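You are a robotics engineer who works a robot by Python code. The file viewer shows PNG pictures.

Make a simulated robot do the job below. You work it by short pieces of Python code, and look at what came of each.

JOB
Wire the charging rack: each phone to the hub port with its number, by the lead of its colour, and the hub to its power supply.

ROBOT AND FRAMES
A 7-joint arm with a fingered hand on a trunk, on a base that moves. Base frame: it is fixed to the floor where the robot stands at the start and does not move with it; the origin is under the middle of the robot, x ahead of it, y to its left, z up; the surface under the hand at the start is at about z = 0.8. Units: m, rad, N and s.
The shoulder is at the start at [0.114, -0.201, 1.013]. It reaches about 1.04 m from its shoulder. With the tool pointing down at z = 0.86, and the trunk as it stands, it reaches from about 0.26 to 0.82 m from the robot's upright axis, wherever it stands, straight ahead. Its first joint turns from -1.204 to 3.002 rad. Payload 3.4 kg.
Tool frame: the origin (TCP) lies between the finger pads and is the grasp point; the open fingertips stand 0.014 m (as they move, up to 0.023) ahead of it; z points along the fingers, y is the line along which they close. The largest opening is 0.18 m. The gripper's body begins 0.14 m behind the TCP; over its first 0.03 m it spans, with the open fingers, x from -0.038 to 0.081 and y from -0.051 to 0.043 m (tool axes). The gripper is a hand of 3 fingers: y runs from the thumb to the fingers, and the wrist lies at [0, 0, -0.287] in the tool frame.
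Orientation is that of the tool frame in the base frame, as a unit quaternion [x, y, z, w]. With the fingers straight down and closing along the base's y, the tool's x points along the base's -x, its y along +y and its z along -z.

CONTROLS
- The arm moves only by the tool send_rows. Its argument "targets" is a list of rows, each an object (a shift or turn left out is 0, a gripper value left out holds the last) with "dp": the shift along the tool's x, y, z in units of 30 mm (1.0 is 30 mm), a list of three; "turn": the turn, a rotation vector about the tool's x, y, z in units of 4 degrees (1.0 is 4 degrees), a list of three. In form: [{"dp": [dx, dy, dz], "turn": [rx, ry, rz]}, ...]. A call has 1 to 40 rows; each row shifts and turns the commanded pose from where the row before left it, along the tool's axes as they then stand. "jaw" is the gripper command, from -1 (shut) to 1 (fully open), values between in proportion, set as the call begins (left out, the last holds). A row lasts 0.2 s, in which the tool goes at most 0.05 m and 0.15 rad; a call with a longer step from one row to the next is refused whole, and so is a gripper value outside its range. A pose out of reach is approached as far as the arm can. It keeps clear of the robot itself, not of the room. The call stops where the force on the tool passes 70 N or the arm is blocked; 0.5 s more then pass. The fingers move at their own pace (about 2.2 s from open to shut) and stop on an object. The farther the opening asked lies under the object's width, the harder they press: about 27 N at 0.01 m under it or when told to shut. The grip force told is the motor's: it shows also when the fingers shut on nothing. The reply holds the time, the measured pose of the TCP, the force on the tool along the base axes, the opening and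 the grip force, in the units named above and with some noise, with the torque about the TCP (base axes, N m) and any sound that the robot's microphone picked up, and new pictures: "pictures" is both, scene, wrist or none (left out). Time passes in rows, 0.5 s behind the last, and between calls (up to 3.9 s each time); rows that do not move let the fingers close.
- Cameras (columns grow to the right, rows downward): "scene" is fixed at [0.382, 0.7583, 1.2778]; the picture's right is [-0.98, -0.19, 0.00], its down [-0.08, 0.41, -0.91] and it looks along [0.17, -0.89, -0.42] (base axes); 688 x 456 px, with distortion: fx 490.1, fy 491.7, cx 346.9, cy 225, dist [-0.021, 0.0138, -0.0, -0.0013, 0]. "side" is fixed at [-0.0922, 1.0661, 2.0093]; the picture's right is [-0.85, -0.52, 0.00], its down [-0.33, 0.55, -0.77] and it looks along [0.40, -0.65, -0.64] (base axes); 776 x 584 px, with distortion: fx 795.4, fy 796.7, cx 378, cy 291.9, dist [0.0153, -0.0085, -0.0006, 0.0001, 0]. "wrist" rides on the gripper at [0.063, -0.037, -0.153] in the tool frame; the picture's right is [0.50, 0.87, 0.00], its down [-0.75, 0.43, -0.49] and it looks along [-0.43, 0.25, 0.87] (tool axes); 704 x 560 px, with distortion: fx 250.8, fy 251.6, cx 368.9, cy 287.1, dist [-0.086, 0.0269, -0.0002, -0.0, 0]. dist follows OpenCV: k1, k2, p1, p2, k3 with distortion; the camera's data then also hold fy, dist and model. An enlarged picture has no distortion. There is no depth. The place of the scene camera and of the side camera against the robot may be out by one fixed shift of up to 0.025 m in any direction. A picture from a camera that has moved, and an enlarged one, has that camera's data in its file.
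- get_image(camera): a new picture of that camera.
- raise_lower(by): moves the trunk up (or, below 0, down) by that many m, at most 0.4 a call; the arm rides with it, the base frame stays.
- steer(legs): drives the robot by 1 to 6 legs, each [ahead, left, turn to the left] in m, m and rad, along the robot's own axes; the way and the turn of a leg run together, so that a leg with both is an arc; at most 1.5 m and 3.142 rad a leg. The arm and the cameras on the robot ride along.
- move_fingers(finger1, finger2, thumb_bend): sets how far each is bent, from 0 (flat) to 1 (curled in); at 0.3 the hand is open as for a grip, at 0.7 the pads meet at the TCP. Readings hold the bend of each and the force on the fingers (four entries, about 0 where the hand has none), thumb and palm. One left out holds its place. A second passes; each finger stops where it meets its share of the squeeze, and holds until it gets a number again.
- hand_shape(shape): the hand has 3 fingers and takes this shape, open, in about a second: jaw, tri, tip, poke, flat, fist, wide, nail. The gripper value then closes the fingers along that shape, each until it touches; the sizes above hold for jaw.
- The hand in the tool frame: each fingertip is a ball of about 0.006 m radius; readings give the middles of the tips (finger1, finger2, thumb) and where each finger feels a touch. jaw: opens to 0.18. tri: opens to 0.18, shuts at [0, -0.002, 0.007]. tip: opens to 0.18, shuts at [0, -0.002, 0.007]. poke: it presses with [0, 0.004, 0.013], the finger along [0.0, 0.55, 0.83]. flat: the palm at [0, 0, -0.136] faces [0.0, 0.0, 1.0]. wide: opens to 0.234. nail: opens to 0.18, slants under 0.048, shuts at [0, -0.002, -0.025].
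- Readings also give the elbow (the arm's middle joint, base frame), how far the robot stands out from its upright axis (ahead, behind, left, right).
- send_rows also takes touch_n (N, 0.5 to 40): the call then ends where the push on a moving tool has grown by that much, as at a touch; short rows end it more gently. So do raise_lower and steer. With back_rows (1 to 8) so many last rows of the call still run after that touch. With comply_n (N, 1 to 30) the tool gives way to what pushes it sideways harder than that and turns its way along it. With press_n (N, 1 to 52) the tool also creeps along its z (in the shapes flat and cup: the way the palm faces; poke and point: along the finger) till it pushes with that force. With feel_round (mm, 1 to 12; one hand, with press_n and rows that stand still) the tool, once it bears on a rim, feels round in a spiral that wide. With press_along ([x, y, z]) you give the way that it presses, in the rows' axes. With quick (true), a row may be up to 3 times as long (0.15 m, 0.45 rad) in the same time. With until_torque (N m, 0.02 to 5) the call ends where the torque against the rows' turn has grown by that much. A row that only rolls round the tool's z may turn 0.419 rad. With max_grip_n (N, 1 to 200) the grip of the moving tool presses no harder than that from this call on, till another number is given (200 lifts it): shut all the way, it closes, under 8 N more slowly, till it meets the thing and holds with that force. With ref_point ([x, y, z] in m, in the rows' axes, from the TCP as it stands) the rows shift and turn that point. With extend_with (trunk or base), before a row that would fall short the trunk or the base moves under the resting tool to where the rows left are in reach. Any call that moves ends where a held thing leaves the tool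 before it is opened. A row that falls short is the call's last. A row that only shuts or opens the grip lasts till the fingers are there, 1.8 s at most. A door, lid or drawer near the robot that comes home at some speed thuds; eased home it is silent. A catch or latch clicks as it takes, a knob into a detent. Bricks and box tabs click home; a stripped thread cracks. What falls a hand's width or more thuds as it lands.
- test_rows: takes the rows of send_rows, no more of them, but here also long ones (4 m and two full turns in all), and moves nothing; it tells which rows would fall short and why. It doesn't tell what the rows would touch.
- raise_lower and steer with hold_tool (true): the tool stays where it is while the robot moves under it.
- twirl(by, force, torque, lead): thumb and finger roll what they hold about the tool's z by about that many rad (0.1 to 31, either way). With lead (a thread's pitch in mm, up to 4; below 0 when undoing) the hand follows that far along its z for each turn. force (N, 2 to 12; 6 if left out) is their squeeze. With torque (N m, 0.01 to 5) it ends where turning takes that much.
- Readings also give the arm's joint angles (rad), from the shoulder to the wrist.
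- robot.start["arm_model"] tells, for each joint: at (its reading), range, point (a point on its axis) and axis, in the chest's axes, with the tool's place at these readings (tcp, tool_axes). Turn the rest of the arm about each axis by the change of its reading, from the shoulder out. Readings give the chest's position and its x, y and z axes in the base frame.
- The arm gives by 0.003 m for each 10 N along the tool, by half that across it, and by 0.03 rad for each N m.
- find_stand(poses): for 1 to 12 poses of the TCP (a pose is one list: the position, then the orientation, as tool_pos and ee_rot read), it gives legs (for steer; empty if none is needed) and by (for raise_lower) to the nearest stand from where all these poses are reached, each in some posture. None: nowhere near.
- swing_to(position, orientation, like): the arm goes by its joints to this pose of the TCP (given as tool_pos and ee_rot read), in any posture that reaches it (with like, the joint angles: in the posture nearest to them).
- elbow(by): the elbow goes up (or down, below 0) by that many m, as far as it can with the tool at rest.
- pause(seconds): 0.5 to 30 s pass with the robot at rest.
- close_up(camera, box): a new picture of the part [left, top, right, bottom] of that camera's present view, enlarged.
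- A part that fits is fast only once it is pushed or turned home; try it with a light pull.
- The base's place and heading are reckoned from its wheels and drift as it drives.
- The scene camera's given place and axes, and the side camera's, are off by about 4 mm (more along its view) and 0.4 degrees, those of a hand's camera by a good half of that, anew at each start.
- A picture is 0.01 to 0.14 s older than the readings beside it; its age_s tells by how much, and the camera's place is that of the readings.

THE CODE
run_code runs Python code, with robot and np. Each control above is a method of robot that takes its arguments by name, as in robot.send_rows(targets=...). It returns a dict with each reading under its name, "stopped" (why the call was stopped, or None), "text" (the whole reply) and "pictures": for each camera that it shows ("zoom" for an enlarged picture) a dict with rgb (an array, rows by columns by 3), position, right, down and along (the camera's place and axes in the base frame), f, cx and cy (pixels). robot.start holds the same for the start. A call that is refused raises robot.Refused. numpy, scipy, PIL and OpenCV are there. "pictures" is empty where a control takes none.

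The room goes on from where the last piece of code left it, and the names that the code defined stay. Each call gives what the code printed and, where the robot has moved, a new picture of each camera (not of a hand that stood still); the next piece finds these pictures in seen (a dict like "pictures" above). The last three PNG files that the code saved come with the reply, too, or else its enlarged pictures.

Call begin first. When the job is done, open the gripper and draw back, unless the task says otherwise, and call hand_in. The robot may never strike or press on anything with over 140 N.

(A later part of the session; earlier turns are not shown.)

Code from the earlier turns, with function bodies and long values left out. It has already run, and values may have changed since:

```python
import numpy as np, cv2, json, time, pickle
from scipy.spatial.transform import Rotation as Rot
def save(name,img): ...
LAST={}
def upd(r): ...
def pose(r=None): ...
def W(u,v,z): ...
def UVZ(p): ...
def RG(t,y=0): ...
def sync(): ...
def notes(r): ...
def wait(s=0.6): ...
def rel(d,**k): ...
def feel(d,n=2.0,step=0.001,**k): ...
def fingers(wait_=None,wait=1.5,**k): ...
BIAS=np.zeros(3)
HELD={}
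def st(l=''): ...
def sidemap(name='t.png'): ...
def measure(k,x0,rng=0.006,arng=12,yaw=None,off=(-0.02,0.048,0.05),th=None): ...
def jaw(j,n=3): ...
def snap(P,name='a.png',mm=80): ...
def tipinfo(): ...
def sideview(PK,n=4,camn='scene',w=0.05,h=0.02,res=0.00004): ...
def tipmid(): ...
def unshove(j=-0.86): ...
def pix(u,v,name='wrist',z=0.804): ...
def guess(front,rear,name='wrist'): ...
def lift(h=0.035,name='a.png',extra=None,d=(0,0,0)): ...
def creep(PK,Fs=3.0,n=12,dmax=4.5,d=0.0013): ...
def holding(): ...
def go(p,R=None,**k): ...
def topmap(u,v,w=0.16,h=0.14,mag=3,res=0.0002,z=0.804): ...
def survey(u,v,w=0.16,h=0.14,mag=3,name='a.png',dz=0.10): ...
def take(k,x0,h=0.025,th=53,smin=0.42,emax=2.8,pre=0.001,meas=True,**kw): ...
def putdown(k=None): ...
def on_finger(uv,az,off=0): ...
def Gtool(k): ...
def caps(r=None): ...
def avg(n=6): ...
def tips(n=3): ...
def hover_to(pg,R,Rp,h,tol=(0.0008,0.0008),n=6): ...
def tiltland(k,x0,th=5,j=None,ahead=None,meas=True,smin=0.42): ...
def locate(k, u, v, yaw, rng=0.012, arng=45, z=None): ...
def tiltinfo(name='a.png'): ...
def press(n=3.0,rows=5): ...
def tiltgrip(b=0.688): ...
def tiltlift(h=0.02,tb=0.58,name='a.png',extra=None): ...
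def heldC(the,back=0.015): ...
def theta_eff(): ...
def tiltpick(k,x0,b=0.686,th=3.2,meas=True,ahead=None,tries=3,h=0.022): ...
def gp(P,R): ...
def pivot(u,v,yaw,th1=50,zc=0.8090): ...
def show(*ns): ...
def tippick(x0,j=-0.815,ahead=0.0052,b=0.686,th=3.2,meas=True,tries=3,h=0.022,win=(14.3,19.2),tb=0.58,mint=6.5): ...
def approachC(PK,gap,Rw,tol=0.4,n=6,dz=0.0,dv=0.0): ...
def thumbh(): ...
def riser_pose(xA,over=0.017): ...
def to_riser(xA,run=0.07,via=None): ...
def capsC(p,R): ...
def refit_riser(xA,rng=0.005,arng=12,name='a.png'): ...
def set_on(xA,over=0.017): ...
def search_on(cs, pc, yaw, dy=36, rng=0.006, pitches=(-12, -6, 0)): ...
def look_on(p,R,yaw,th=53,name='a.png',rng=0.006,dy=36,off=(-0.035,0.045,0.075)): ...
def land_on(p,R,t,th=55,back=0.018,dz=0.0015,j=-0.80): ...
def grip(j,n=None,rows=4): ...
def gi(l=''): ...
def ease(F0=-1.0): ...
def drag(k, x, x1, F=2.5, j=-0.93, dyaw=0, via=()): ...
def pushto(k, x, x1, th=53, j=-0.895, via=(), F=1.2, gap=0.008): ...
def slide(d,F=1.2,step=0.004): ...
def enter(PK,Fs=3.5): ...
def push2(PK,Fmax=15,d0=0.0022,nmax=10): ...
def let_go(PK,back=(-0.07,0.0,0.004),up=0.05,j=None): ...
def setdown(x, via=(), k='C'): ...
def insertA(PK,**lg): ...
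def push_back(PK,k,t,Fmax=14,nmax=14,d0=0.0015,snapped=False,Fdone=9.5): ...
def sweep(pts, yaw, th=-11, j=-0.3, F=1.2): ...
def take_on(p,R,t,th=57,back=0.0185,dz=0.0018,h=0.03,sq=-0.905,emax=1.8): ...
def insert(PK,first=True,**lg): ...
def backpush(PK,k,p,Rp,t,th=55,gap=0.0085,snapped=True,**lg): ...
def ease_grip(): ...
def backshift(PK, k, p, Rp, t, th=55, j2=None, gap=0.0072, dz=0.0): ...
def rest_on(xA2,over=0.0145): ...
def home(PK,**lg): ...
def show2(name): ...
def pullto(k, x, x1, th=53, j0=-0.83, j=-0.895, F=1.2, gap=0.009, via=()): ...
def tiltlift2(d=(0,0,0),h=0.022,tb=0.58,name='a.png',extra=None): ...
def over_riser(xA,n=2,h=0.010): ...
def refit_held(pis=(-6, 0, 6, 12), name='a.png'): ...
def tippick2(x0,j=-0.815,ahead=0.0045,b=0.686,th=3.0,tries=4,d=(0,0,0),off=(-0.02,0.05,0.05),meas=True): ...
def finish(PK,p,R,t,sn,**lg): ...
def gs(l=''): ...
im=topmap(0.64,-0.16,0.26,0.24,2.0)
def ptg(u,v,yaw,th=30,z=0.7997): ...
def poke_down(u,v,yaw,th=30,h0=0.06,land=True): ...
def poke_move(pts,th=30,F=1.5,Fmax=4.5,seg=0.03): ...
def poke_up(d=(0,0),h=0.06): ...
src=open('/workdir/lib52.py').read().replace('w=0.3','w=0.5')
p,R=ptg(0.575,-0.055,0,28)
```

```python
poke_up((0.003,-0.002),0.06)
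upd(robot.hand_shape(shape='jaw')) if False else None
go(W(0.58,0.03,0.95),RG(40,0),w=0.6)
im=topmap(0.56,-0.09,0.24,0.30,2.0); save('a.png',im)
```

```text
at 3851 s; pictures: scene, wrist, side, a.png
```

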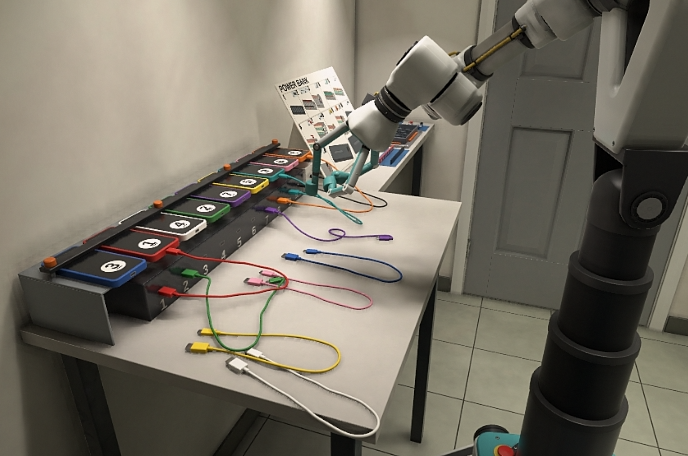

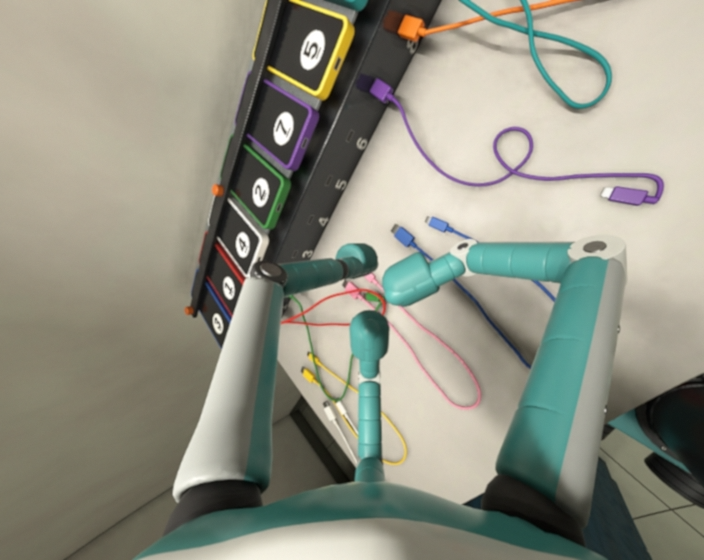

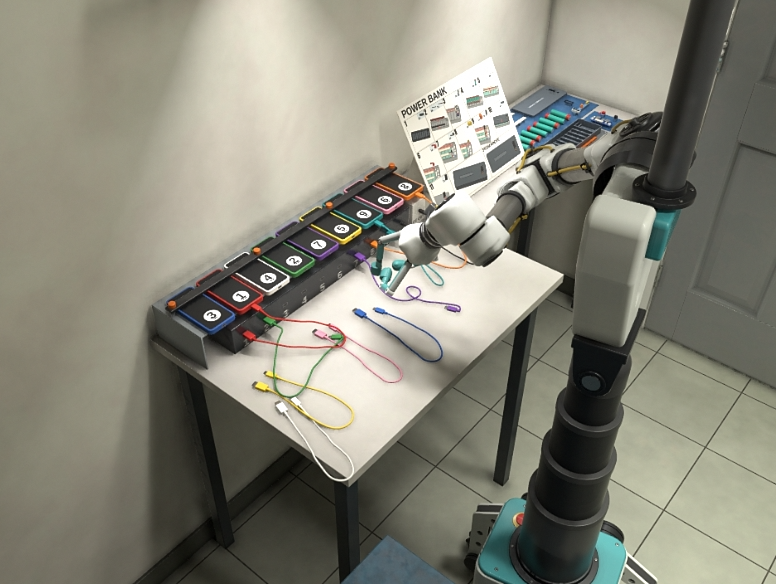

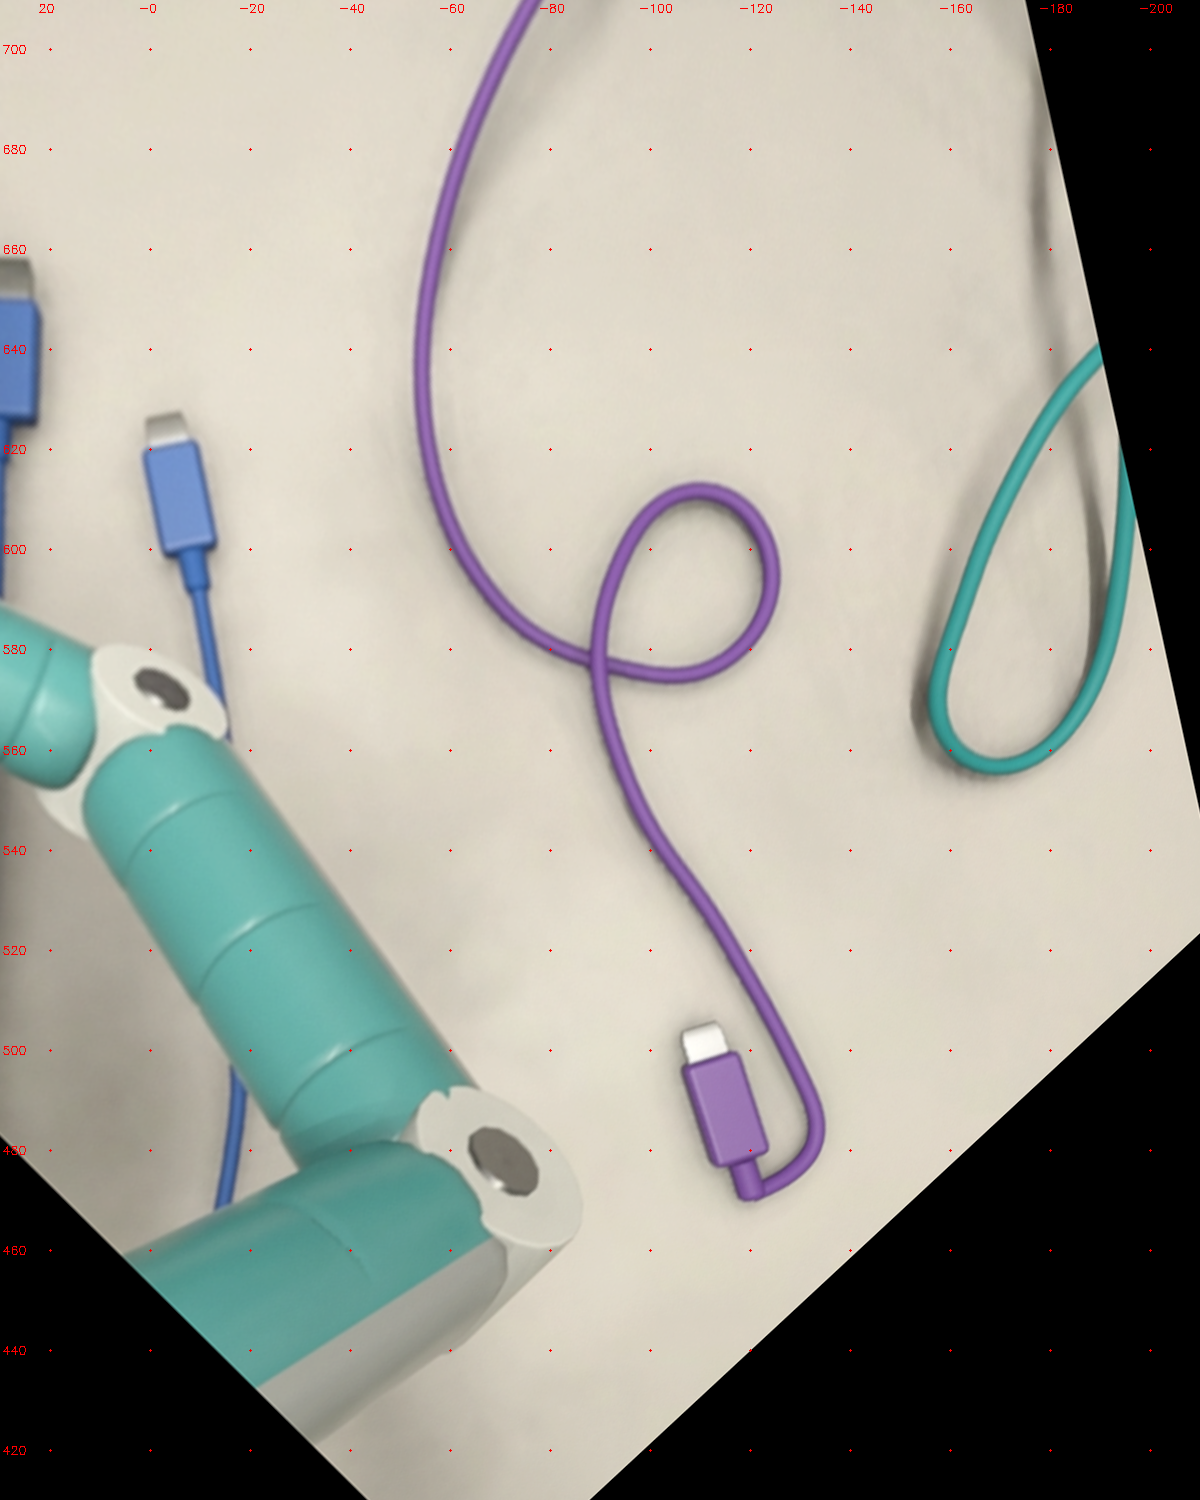

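```python
go(W(0.55,-0.03,0.95),RG(10,10),w=0); upd(robot.hand_shape(shape='jaw')); sync(); jaw(-0.85,8)
x,s,im=measure('C',[0.498,-0.112,15],th=5,off=(-0.02,0.05,0.05))
e=tiltland('C',x,th=5,j=-0.85,ahead=0.0045,meas=False)
press(3.5); st('  pressed '+tipinfo())
p,R,t,L,img=tiltinfo(None); save('a.png',np.hstack([im,img]))
```

```text
fit C [ 497.4 -112.    17.9] 0.57
  refit [ 0.6  0.5 -0.4] 0.55
  landed [-1.  -0.3  1.3] x [ 12.1 -12.4] h [8.4 9.4]
  touch p [ 487.9 -115.1  816.9] F [0.7 0.2 1.1] b [0.67, 0.67, 0.66] ff [0.1, 0.1, 0.1] touch []
  pressed x [11.  -9.5] h [7.6 8.3] p [ 487.6 -114.3  815.2] F [0.5 0.2 2.2] b [0.68, 0.68, 0.67] ff [3.4, 3.6, 3.2] touch [[5.7, 5.2, 6.6], [-6.3, 5.0, 7.3], [0.2, -10.2, 11.0]]
no sockets seen
  tilt [ 0.8  7.8 17.8] [0.49, 0.4, 0.44] tips in plug frame [[-14.6, -11.4, 4.2], [-14.9, 9.1, 4.6], [0.6, 0.0, 8.4]]
at 3879 s; pictures: scene, wrist, side, a.png
```

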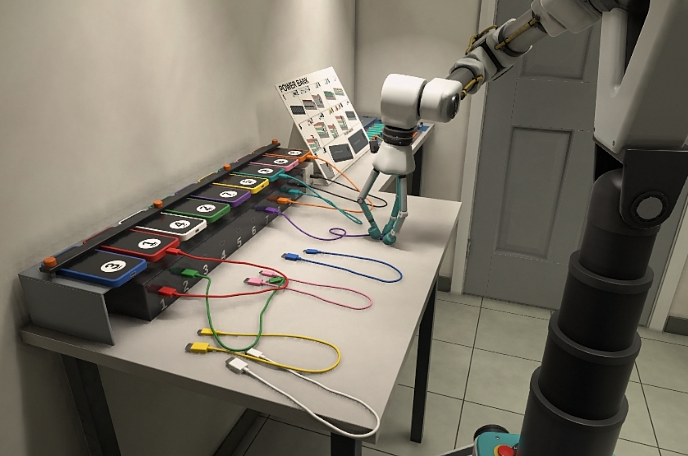

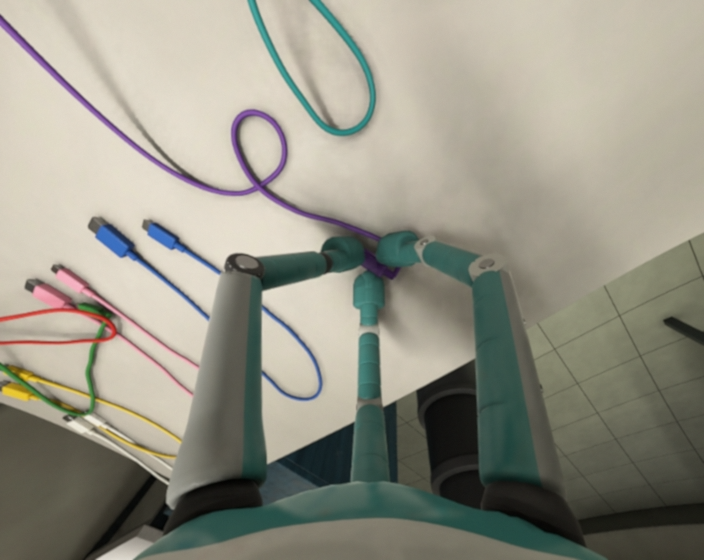

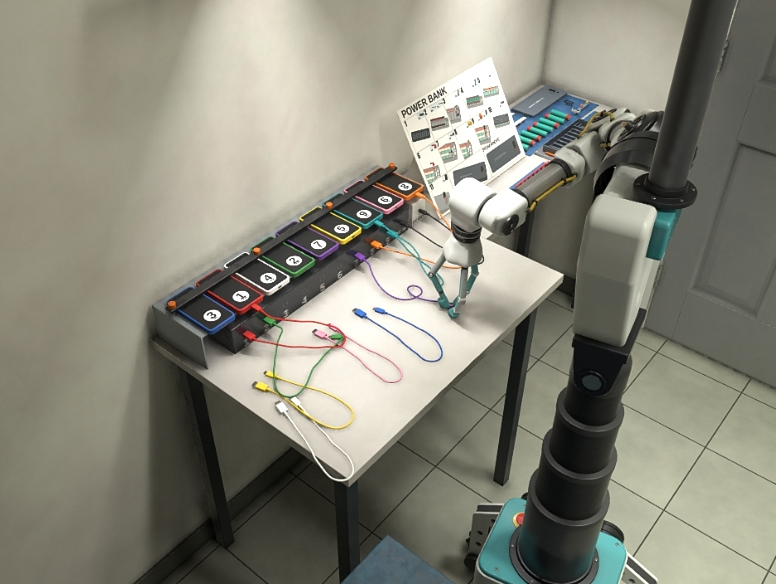

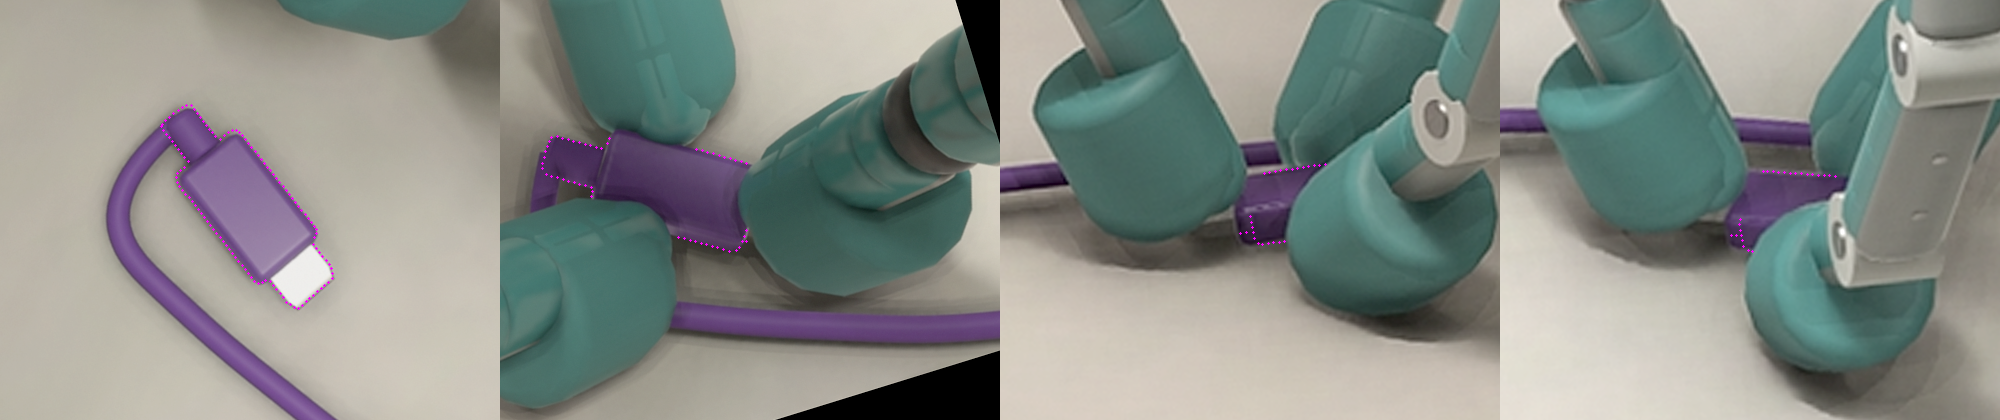

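```python
fingers(finger1=0.62,finger2=0.665,wait=0.5); st(tipinfo())
fingers(finger1=0.48,wait=0.5); st(tipinfo())
snap(HELD['Gw'],mm=140)
```

```text
x [ 20.8 -12.3] h [9.1 8.5] p [ 486.9 -114.6  816. ] F [0.1 0.1 1.5] b [0.62, 0.67, 0.67] ff [0.1, 0.1, 1.2] touch [None, None, [0.2, -7.9, 8.9]]
x [ 52.7 -12.3] h [8.2 8.2] p [ 486.9 -114.6  815.7] F [ 0.1 -0.1  0.9] b [0.46, 0.67, 0.67] ff [0.0, 0.4, 0.0] touch [None, [-9.8, 9.7, 14.6], None]
at 3882 s; pictures: scene, wrist, side, a.png
```

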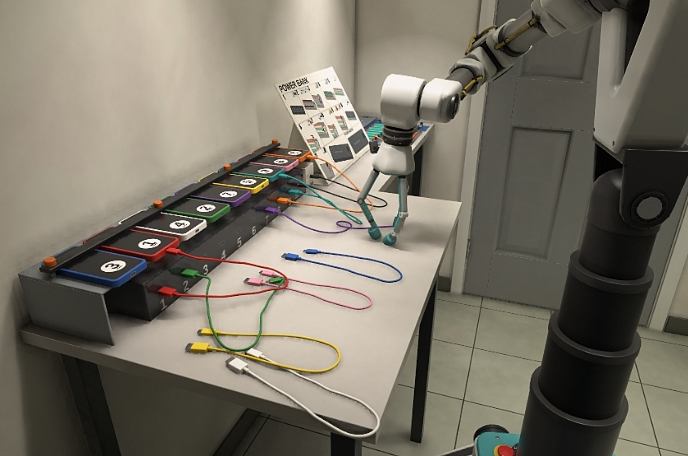

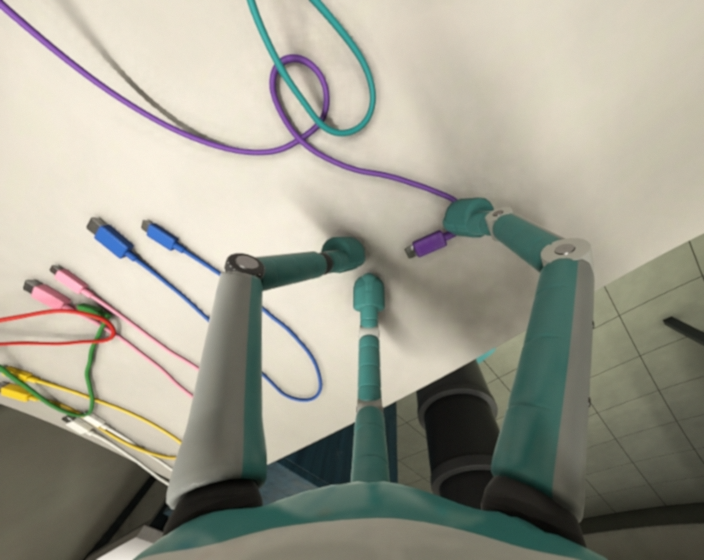

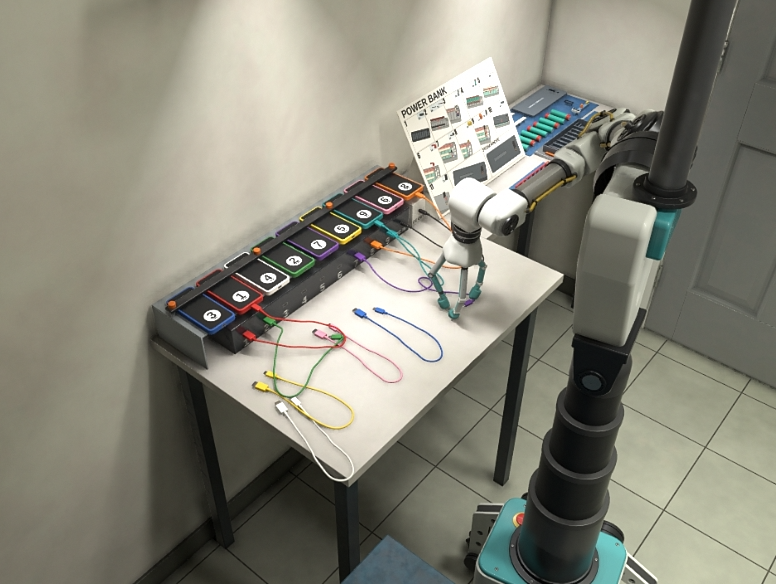

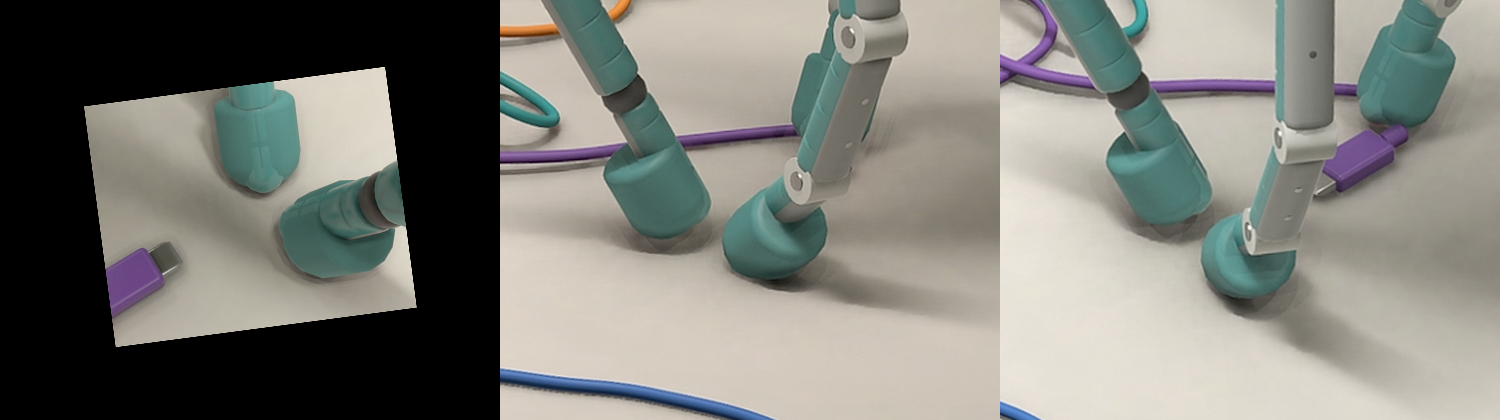

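```python
HELD.clear(); sync(); rel(W(0.008,0.004,0.002),step=0.003,w=0,soft=True,lrn=False); rel([0,0,0.04],step=0.006,w=0,soft=True); jaw(-0.815,5)
go(W(0.50,-0.06,0.90),RG(20,10),w=0.6)
im=topmap(0.52,-0.13,0.16,0.2,2.5); save('a.png',im)
```

```text
at 3890 s; pictures: scene, wrist, side, a.png
```

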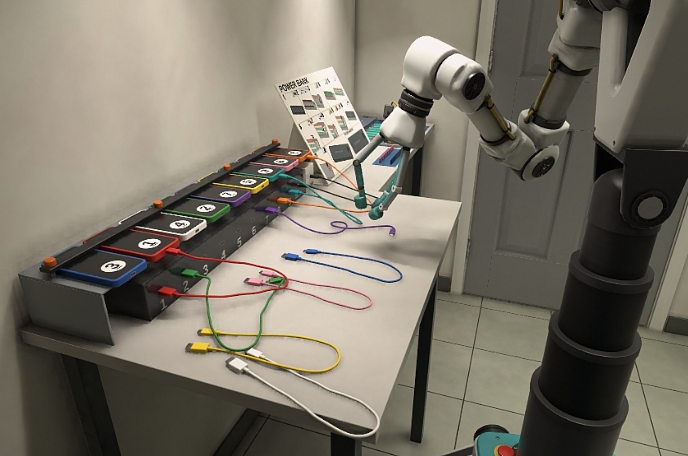

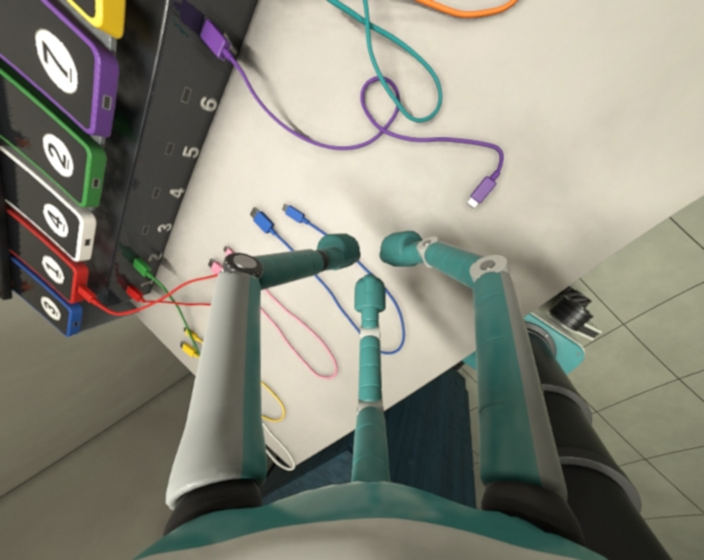

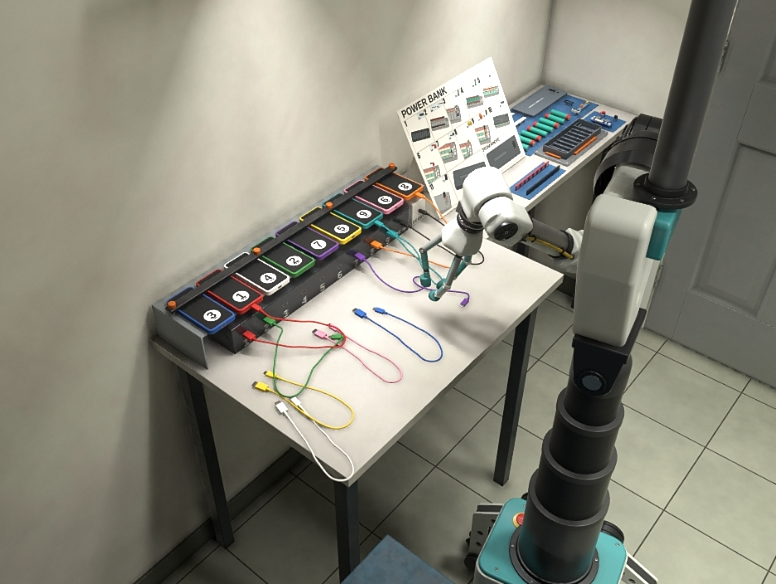

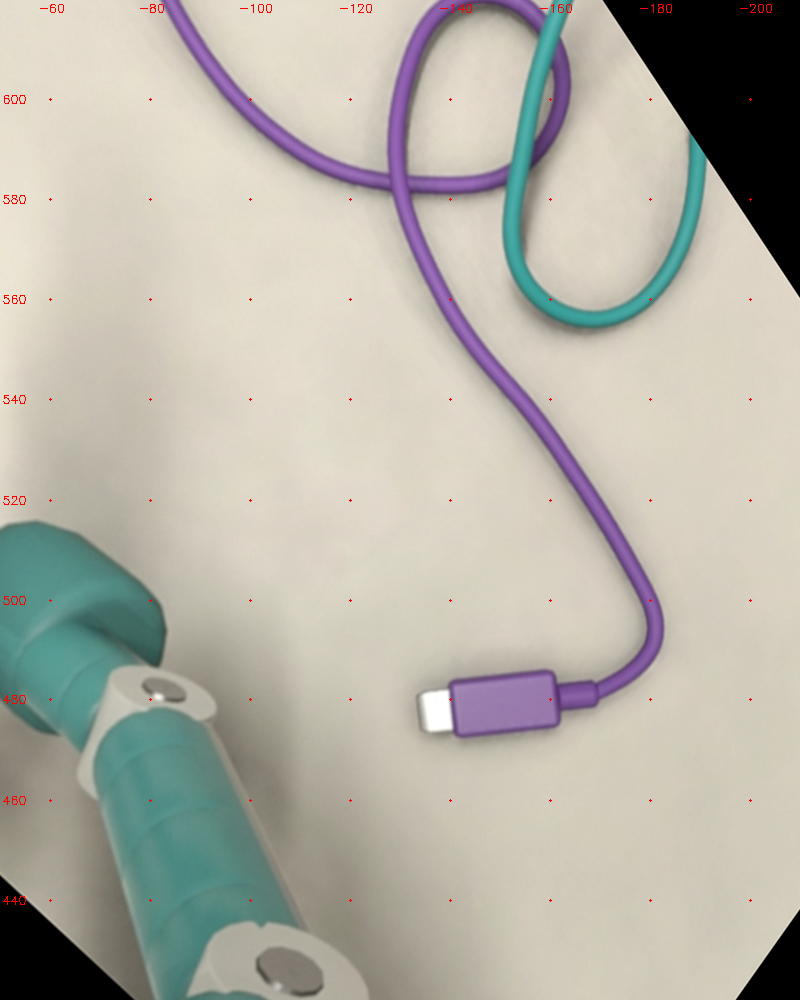

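```python
go(W(0.50,-0.10,0.93),RG(28,0),w=0); upd(robot.hand_shape(shape='poke')); sync()
poke_down(0.455,-0.141,0,28); poke_move([(0.472,-0.143,0),(0.486,-0.147,0)],th=28); poke_up((-0.006,0.003),0.045)
poke_down(0.606,0.018,0,28,h0=0.05); poke_move([(0.606,-0.024,0)],th=28); poke_up((0,0.006),0.06)
go(W(0.56,0.03,0.95),RG(40,0),w=0.6)
im=topmap(0.56,-0.07,0.28,0.28,2.0); save('a.png',cv2.resize(im,None,fx=0.7,fy=0.7))
```

```text
!! out of reach, approached as far as the arm can: row 4 (row 4: joint 4, 7 at its end (1 is at the shoulder); short by 0.007 m and 0.035 rad)
Traceback (most recent call last):
  File "code305", line 1, in <module>
    go(W(0.50,-0.10,0.93),RG(28,0),w=0); upd(robot.hand_shape(shape='poke')); sync()
    ~~^^^^^^^^^^^^^^^^^^^^^^^^^^^^^^^^^
Halt: reach
at 3893 s; pictures: scene, wrist, side
```

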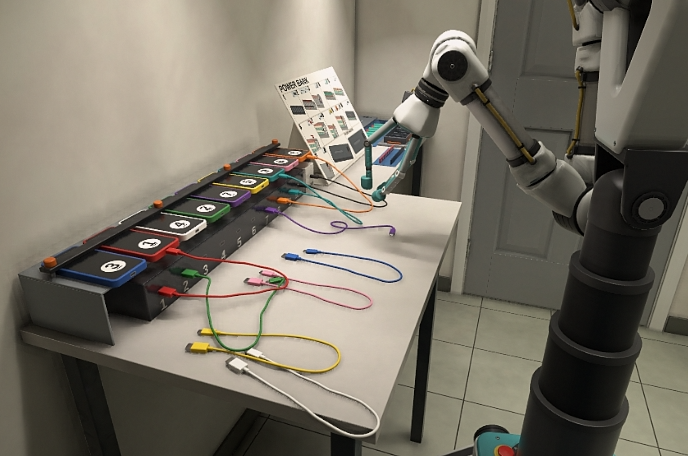

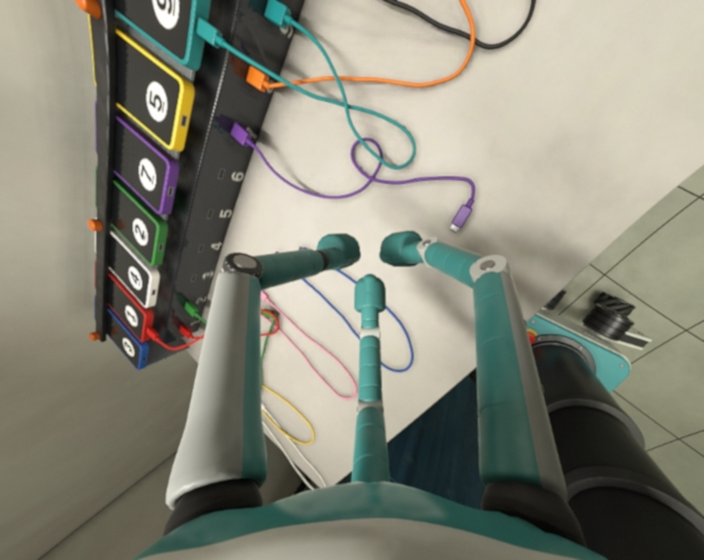

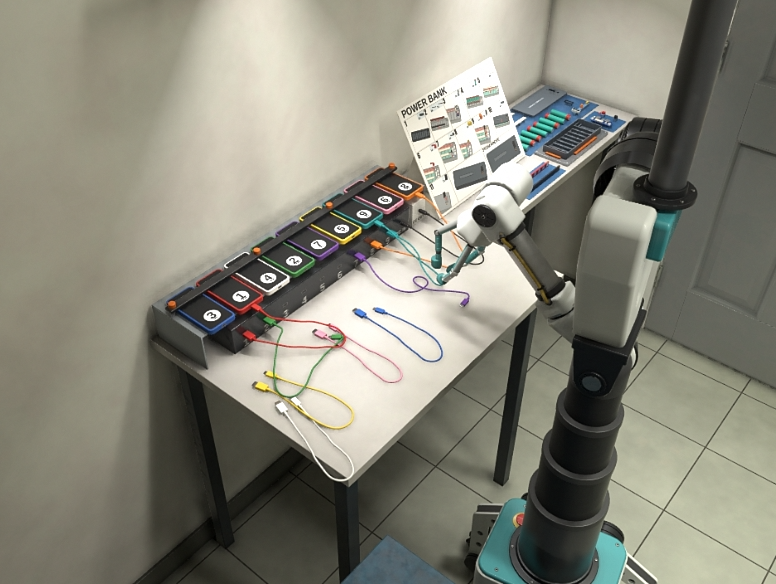

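```python
sync(); print(LAST['joint angles'],LAST['elbow']); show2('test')
go(W(0.60,-0.02,0.94),RG(15,0),step=0.01,w=0.5); print(LAST['joint angles'],LAST['elbow'])
for i in range(2):
    r=upd(robot.elbow(by=0.2)); notes(r); sync(); print(LAST['joint angles'],LAST['elbow'])
```

```text
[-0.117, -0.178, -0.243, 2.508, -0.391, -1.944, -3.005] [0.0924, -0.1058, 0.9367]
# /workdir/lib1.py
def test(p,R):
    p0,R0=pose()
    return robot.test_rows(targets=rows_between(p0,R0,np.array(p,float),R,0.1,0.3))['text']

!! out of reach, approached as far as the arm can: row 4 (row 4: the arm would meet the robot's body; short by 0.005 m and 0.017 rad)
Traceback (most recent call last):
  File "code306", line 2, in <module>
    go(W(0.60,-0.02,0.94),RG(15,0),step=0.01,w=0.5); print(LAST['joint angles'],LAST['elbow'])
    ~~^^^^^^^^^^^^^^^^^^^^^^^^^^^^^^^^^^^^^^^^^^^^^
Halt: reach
at 3896 s; pictures: scene, wrist, side
```

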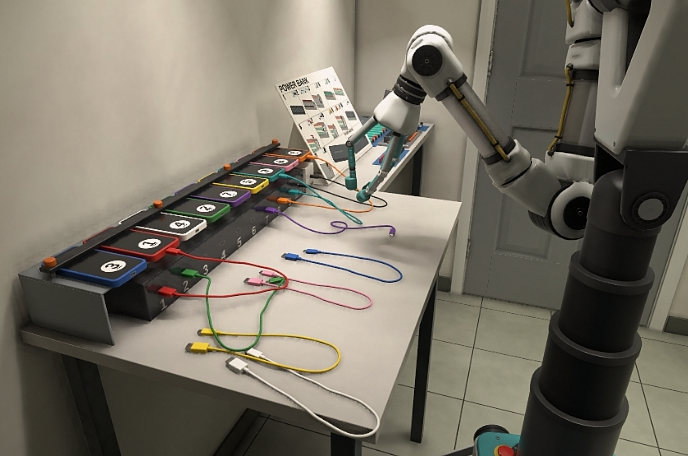

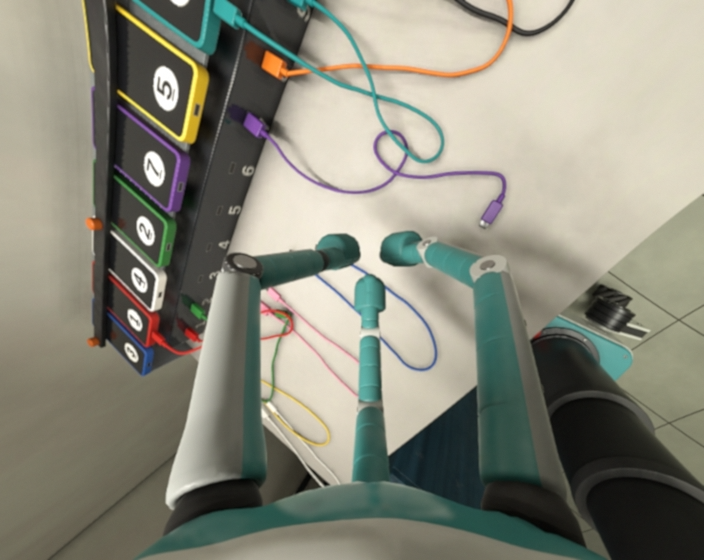

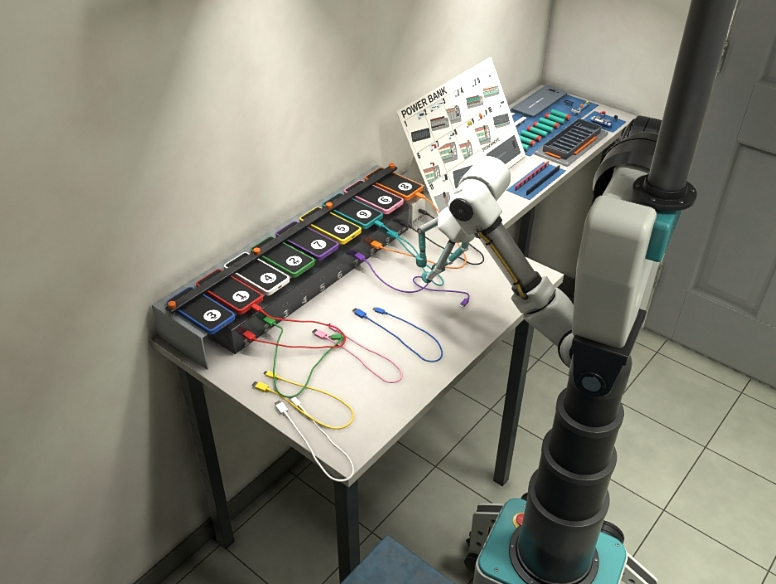

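```python
sync(); print(LAST['joint angles'],LAST['elbow'])
for i in range(2):
    r=upd(robot.elbow(by=0.2)); notes(r); sync(); print(LAST['joint angles'],LAST['elbow'],r['text'][:200])
```

```text
[0.005, -0.206, -0.237, 2.407, -0.4, -2.011, -3.002] [0.1403, -0.0922, 0.9384]
!! out of reach, approached as far as the arm can: row 1
[0.005, -0.206, -0.237, 2.407, -0.4, -2.011, -3.002] [0.1403, -0.0922, 0.9384] t: 3896.1
tool_pos: [0.5105, -0.1514, 0.9283]
ee_rot: [-0.645, 0.735, -0.157, 0.137]
force: [-0.1, 1.3, -0.6]
moment: [0.03, 0.02, 0.04]
grip_width: 0.0152
grasp_force: 0.0
shape: jaw
bend: [0.66, 0.6
!! out of reach, approached as far as the arm can: row 1
[0.005, -0.206, -0.237, 2.407, -0.4, -2.011, -3.002] [0.1403, -0.0922, 0.9384] t: 3896.6
tool_pos: [0.5105, -0.1514, 0.9283]
ee_rot: [-0.645, 0.735, -0.157, 0.137]
force: [0.2, -0.1, 0.4]
moment: [-0.01, -0.01, 0.02]
grip_width: 0.0152
grasp_force: 0.0
shape: jaw
bend: [0.66, 0.
at 3897 s; pictures: scene, wrist, side
```

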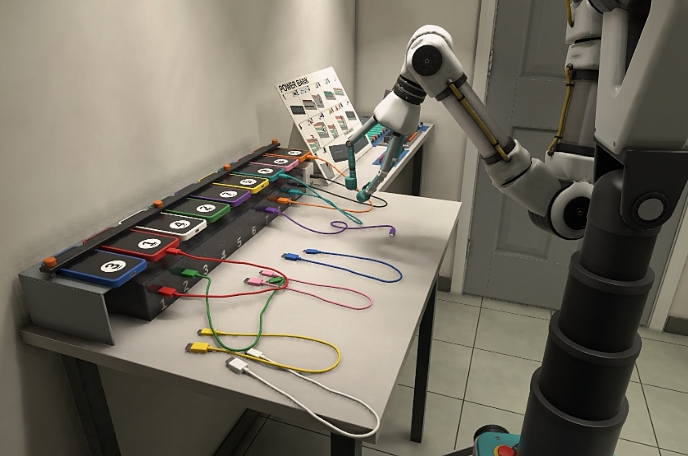

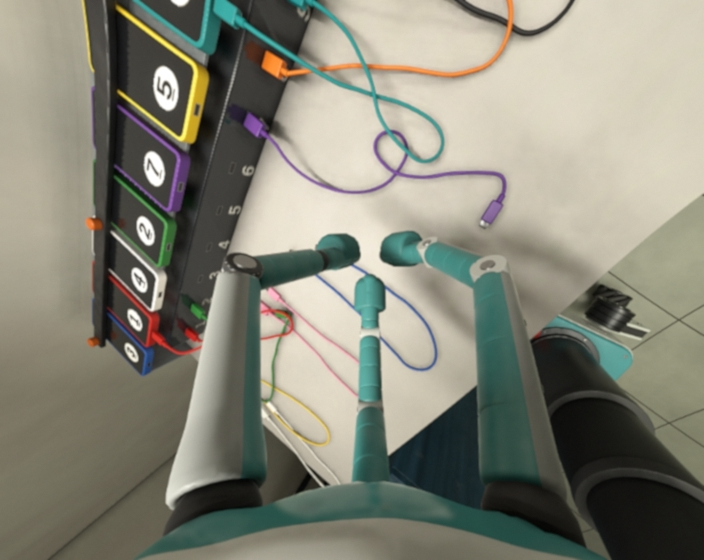

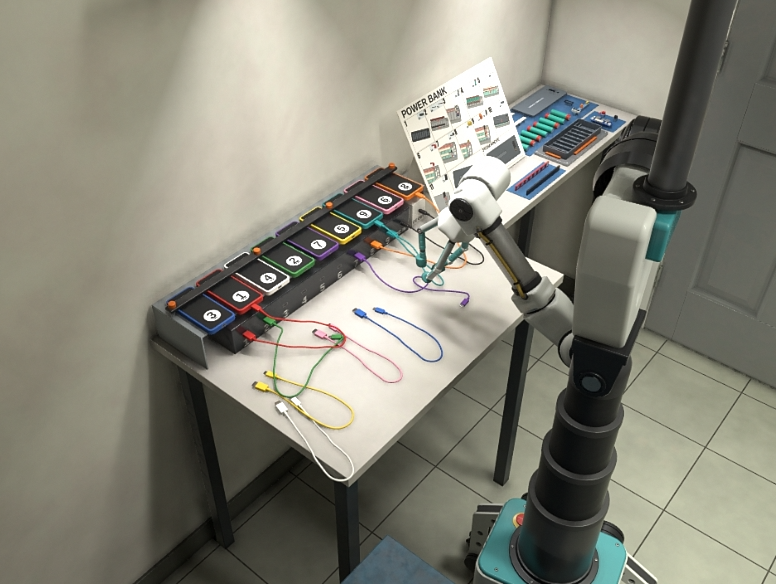

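```python
src='''
am=robot.start['arm_model']
def fk(q,r=None):
    r=r or LAST; Rc=np.array(r['chest axes'],float).T; pc=np.array(r['chest position'],float)
    Rm=np.eye(3); tm=np.zeros(3); pts=[]
    for i in range(7):
        a=np.array(am['axis'][i],float); o=np.array(am['point'][i],float); pts.append(pc+Rc@(Rm@o+tm))
        Ri=Rot.from_rotvec(a*(q[i]-am['at'][i])).as_matrix(); tm=tm+Rm@(o-Ri@o); Rm=Rm@Ri
    return pc+Rc@(Rm@np.array(am['tcp'],float)+tm),Rc@Rm@np.array(am['tool_axes'],float).T,np.array(pts)
def ik(p,R,q0,w=0.02):
    from scipy.optimize import least_squares
    rg=np.array(am['range']); q0=np.array(q0,float)
    def f(q):
        a,B,_=fk(q); return np.r_[(a-p)*10,Rot.from_matrix(B@R.T).as_rotvec()*3,(q-q0)*w]
    s=least_squares(f,np.clip(q0,rg[:,0]+0.01,rg[:,1]-0.01),bounds=(rg[:,0],rg[:,1])); return s.x,np.linalg.norm(f(s.x)[:6])
QN=[1.051,0.721,-1.852,2.136,0.023,-1.555,-1.232]
'''
open('/workdir/lib53.py','w').write(src); exec(src)
q0=np.array(LAST['joint angles']); a,B,pts=fk(q0); print(a,pose()[0],np.round(B-pose()[1],2))
pT=W(0.57,-0.02,1.0); RT_=RG(35,0)
q1,err=ik(pT,RT_,QN); print(np.round(q1,2),err)
for s in np.linspace(0,1,9):
    a,B,pts=fk(q0+(q1-q0)*s); print(round(s,2),'tcp',np.round(UVZ(a),3),'z',np.round(UVZ(B[:,2]),2),'elbow',np.round(UVZ(pts[3]),3),'wrist',np.round(UVZ(pts[5]),3))
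```

```text
[ 0.5073 -0.1503  0.9293] [ 0.5105 -0.1514  0.9283] [[-0.  0.  0.]
 [ 0.  0. -0.]
 [ 0. -0.  0.]]
[ 0.6   0.67 -1.03  2.51  0.3  -2.01 -1.74] 0.022900842832812292
0.0 tcp [ 0.524 -0.074  0.929] z [ 0.41  0.   -0.91] elbow [ 0.149 -0.073  0.938] wrist [ 0.405 -0.075  1.191]
0.12 tcp [ 0.554 -0.047  0.964] z [ 0.5   0.05 -0.86] elbow [ 0.183 -0.105  0.934] wrist [ 0.41  -0.061  1.212]
0.25 tcp [ 0.574 -0.022  0.992] z [ 0.56  0.09 -0.82] elbow [ 0.218 -0.137  0.937] wrist [ 0.412 -0.047  1.228]
0.38 tcp [ 0.583 -0.001  1.013] z [ 0.6   0.12 -0.79] elbow [ 0.252 -0.171  0.945] wrist [ 0.411 -0.035  1.24 ]
0.5 tcp [0.586 0.014 1.024] z [ 0.62  0.14 -0.78] elbow [ 0.283 -0.204  0.958] wrist [ 0.409 -0.025  1.247]
0.62 tcp [0.585 0.021 1.027] z [ 0.62  0.13 -0.77] elbow [ 0.311 -0.237  0.977] wrist [ 0.407 -0.017  1.249]
0.75 tcp [0.582 0.019 1.023] z [ 0.61  0.11 -0.78] elbow [ 0.336 -0.271  1.001] wrist [ 0.406 -0.013  1.247]
0.88 tcp [0.577 0.005 1.012] z [ 0.6   0.07 -0.8 ] elbow [ 0.355 -0.304  1.028] wrist [ 0.406 -0.014  1.242]
1.0 tcp [ 0.572 -0.019  0.999] z [ 0.57 -0.   -0.82] elbow [ 0.369 -0.336  1.058] wrist [ 0.407 -0.019  1.234]
at 3897 s; pictures: none, as the robot has not moved
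```

```python
pT=W(0.64,-0.02,0.97); RT_=RG(42,0)
q1,err=ik(pT,RT_,QN); print(np.round(q1,2),err)
P=np.array([UVZ(fk(q0+(q1-q0)*s)[0]) for s in np.linspace(0,1,9)]); print(P.min(0),P.max(0))
assert P[:,0].max()<0.69 and P[:,2].min()>0.92
r=upd(robot.swing_to(position=pT.tolist(),orientation=Rot.from_matrix(RT_).as_quat().tolist(),like=q1.tolist())); notes(r); sync(); print(LAST['joint angles'],LAST['elbow'])
for th,yaw,u,v in [(28,0,0.455,-0.141),(28,-45,0.455,-0.141),(15,-30,0.455,-0.141),(15,0,0.455,-0.141),(3,50,0.485,-0.15),(3,95,0.478,-0.14),(3,75,0.478,-0.14)]:
    p,R=ptg(u,v,yaw,th)
    for dz in (0,0.06):
        q,e=ik(p+[0,0,dz],R,QN); print(th,yaw,dz,np.round(q,2),round(e,3))
```

```text
[ 1.18  0.88 -1.73  2.37  0.33 -1.59 -1.35] 0.00011386762622404586
[ 0.5239 -0.0736  0.9293] [0.64   0.1366 1.0902]
[1.152, 0.878, -1.71, 2.377, 0.319, -1.611, -1.356] [0.3714, -0.4428, 1.1965]
28 0 0 [ 0.86  1.19 -2.04  2.47 -0.06 -1.35 -1.2 ] 0.0
28 0 0.06 [-0.39 -0.16 -0.16  2.51 -0.35 -1.65 -3.  ] 0.156
28 -45 0 [ 0.73  0.9  -1.72  2.41  0.35 -1.88 -0.57] 0.0
28 -45 0.06 [ 0.75  0.91 -1.6   2.51  0.46 -2.01 -0.6 ] 0.101
15 -30 0 [ 0.91  1.1  -1.8   2.46  0.51 -1.5  -0.87] 0.0
15 -30 0.06 [ 0.04  0.73 -0.66  2.51  0.35 -2.01 -1.47] 0.11
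15 0 0 [ 0.98  1.22 -1.94  2.48  0.39 -1.28 -1.38] 0.0
15 0 0.06 [-0.22  0.14 -0.21  2.51 -0.04 -2.01 -2.71] 0.081
3 50 0 [ 1.18  1.21 -1.88  2.34  0.93 -1.17 -2.52] 0.001
3 50 0.06 [ 1.23  1.27 -1.76  2.44  1.06 -1.28 -2.55] 0.001
3 95 0 [ 1.73  1.   -2.57  2.36  0.89 -0.91 -3.  ] 0.17
3 95 0.06 [ 1.89  1.02 -2.57  2.48  1.   -1.   -3.  ] 0.265
3 75 0 [ 1.23  1.19 -1.93  2.35  0.95 -1.15 -2.93] 0.001
3 75 0.06 [ 1.26  1.25 -1.79  2.45  1.08 -1.28 -2.97] 0.001
at 3900 s; pictures: scene, wrist, side
```

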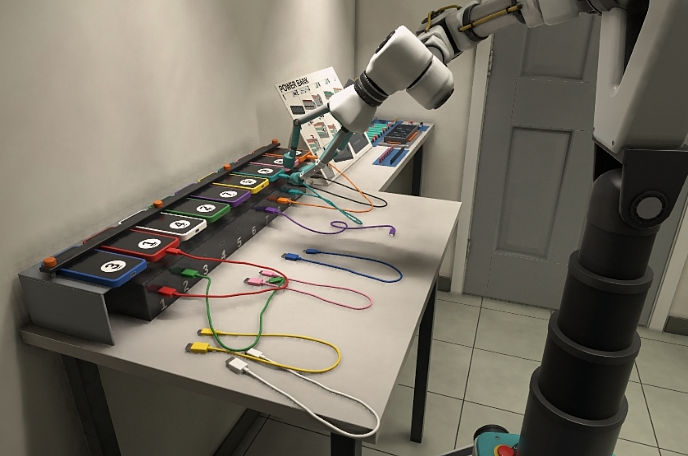

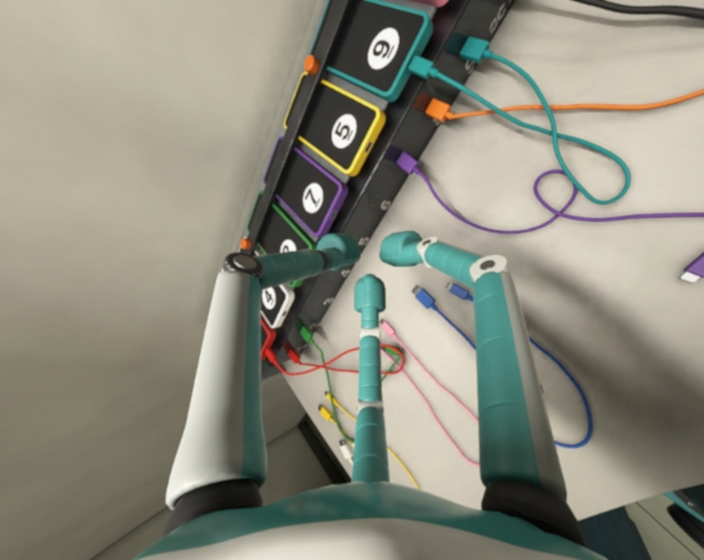

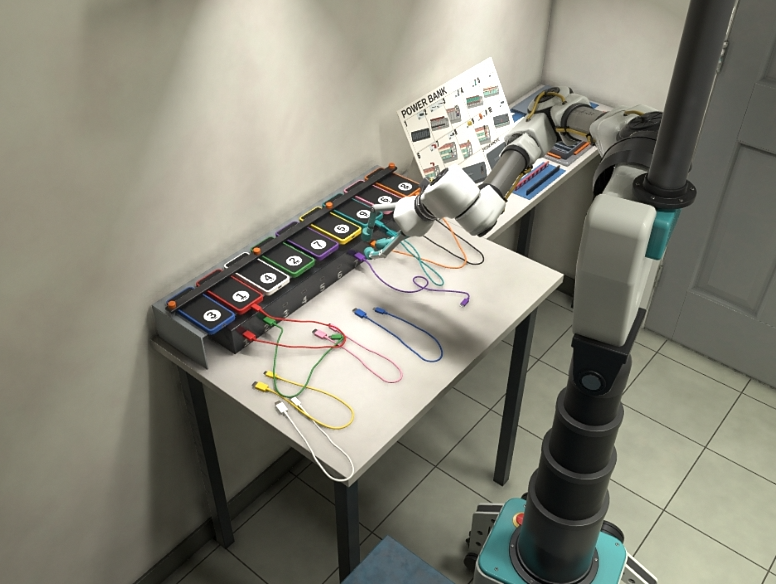

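```python
for th,yaw,u,v in [(10,-70,0.455,-0.141)]:
    p,R=ptg(u,v,yaw,th)
    for dz in (0,0.035):
        q,e=ik(p+[0,0,dz],R,QN); print(th,yaw,dz,np.round(q,2),round(e,3))
go(W(0.62,0.0,0.93),RG(28,0),w=0); upd(robot.hand_shape(shape='poke')); sync()
poke_down(0.606,0.018,0,28,h0=0.05); poke_move([(0.606,-0.024,0)],th=28); poke_up((0,0.006),0.04)
p,R=ptg(0.54,-0.08,-50,10); go(p+[0,0,0.045],R,w=0); print(LAST['joint angles'])
poke_down(0.455,-0.141,-70,10,h0=0.03); print(LAST['joint angles']); poke_move([(0.472,-0.143,-70),(0.486,-0.147,-70)],th=10); poke_up((-0.006,0.003),0.028)
p,R=ptg(0.53,-0.09,-30,5); go(p+[0,0,0.05],R,w=0); print(LAST['joint angles'])
go(W(0.60,-0.0,0.92),RG(30,0),w=0.6); print(LAST['joint angles'])
sidemap('t.png')
```

```text
10 -70 0 [ 0.88  1.07 -1.62  2.4   0.8  -1.56 -0.3 ] 0.0
10 -70 0.035 [ 0.95  1.09 -1.6   2.47  0.88 -1.61 -0.29] 0.0
  landed [0.2 0.8 0. ]
  touch p [603.6  18.8 813.1] F [ 0.2 -0.2  2. ] b [0.74, 0.74, 0.7] ff [0.1, 0.0, 2.6] touch [None, None, [-0.7, 0.6, 14.4]]
  at [605.4 -24.7 798.9] F [0.3 0.1 0.7]
[0.944, 0.899, -1.428, 2.265, 0.927, -1.672, -0.724]
  landed [-0.8 -0.4  2. ]
  touch p [ 454.7 -143.   815.2] F [ 0.3 -0.4  1. ] b [0.74, 0.74, 0.7] ff [0.0, 0.0, 2.7] touch [None, None, [0.0, -0.5, 15.1]]
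[0.757, 1.056, -1.478, 2.409, 0.777, -1.623, -0.335]
  at [ 471.9 -141.8  800.8] F [ 0.1 -0.2  1.4]
  at [ 486.7 -147.1  800.9] F [0.1 0.1 2.1]
[0.955, 0.99, -1.421, 2.307, 0.988, -1.567, -1.105]
[1.066, 0.808, -1.621, 2.335, 0.515, -1.628, -1.384]
at 3946 s; pictures: scene, wrist, side, t.png
```

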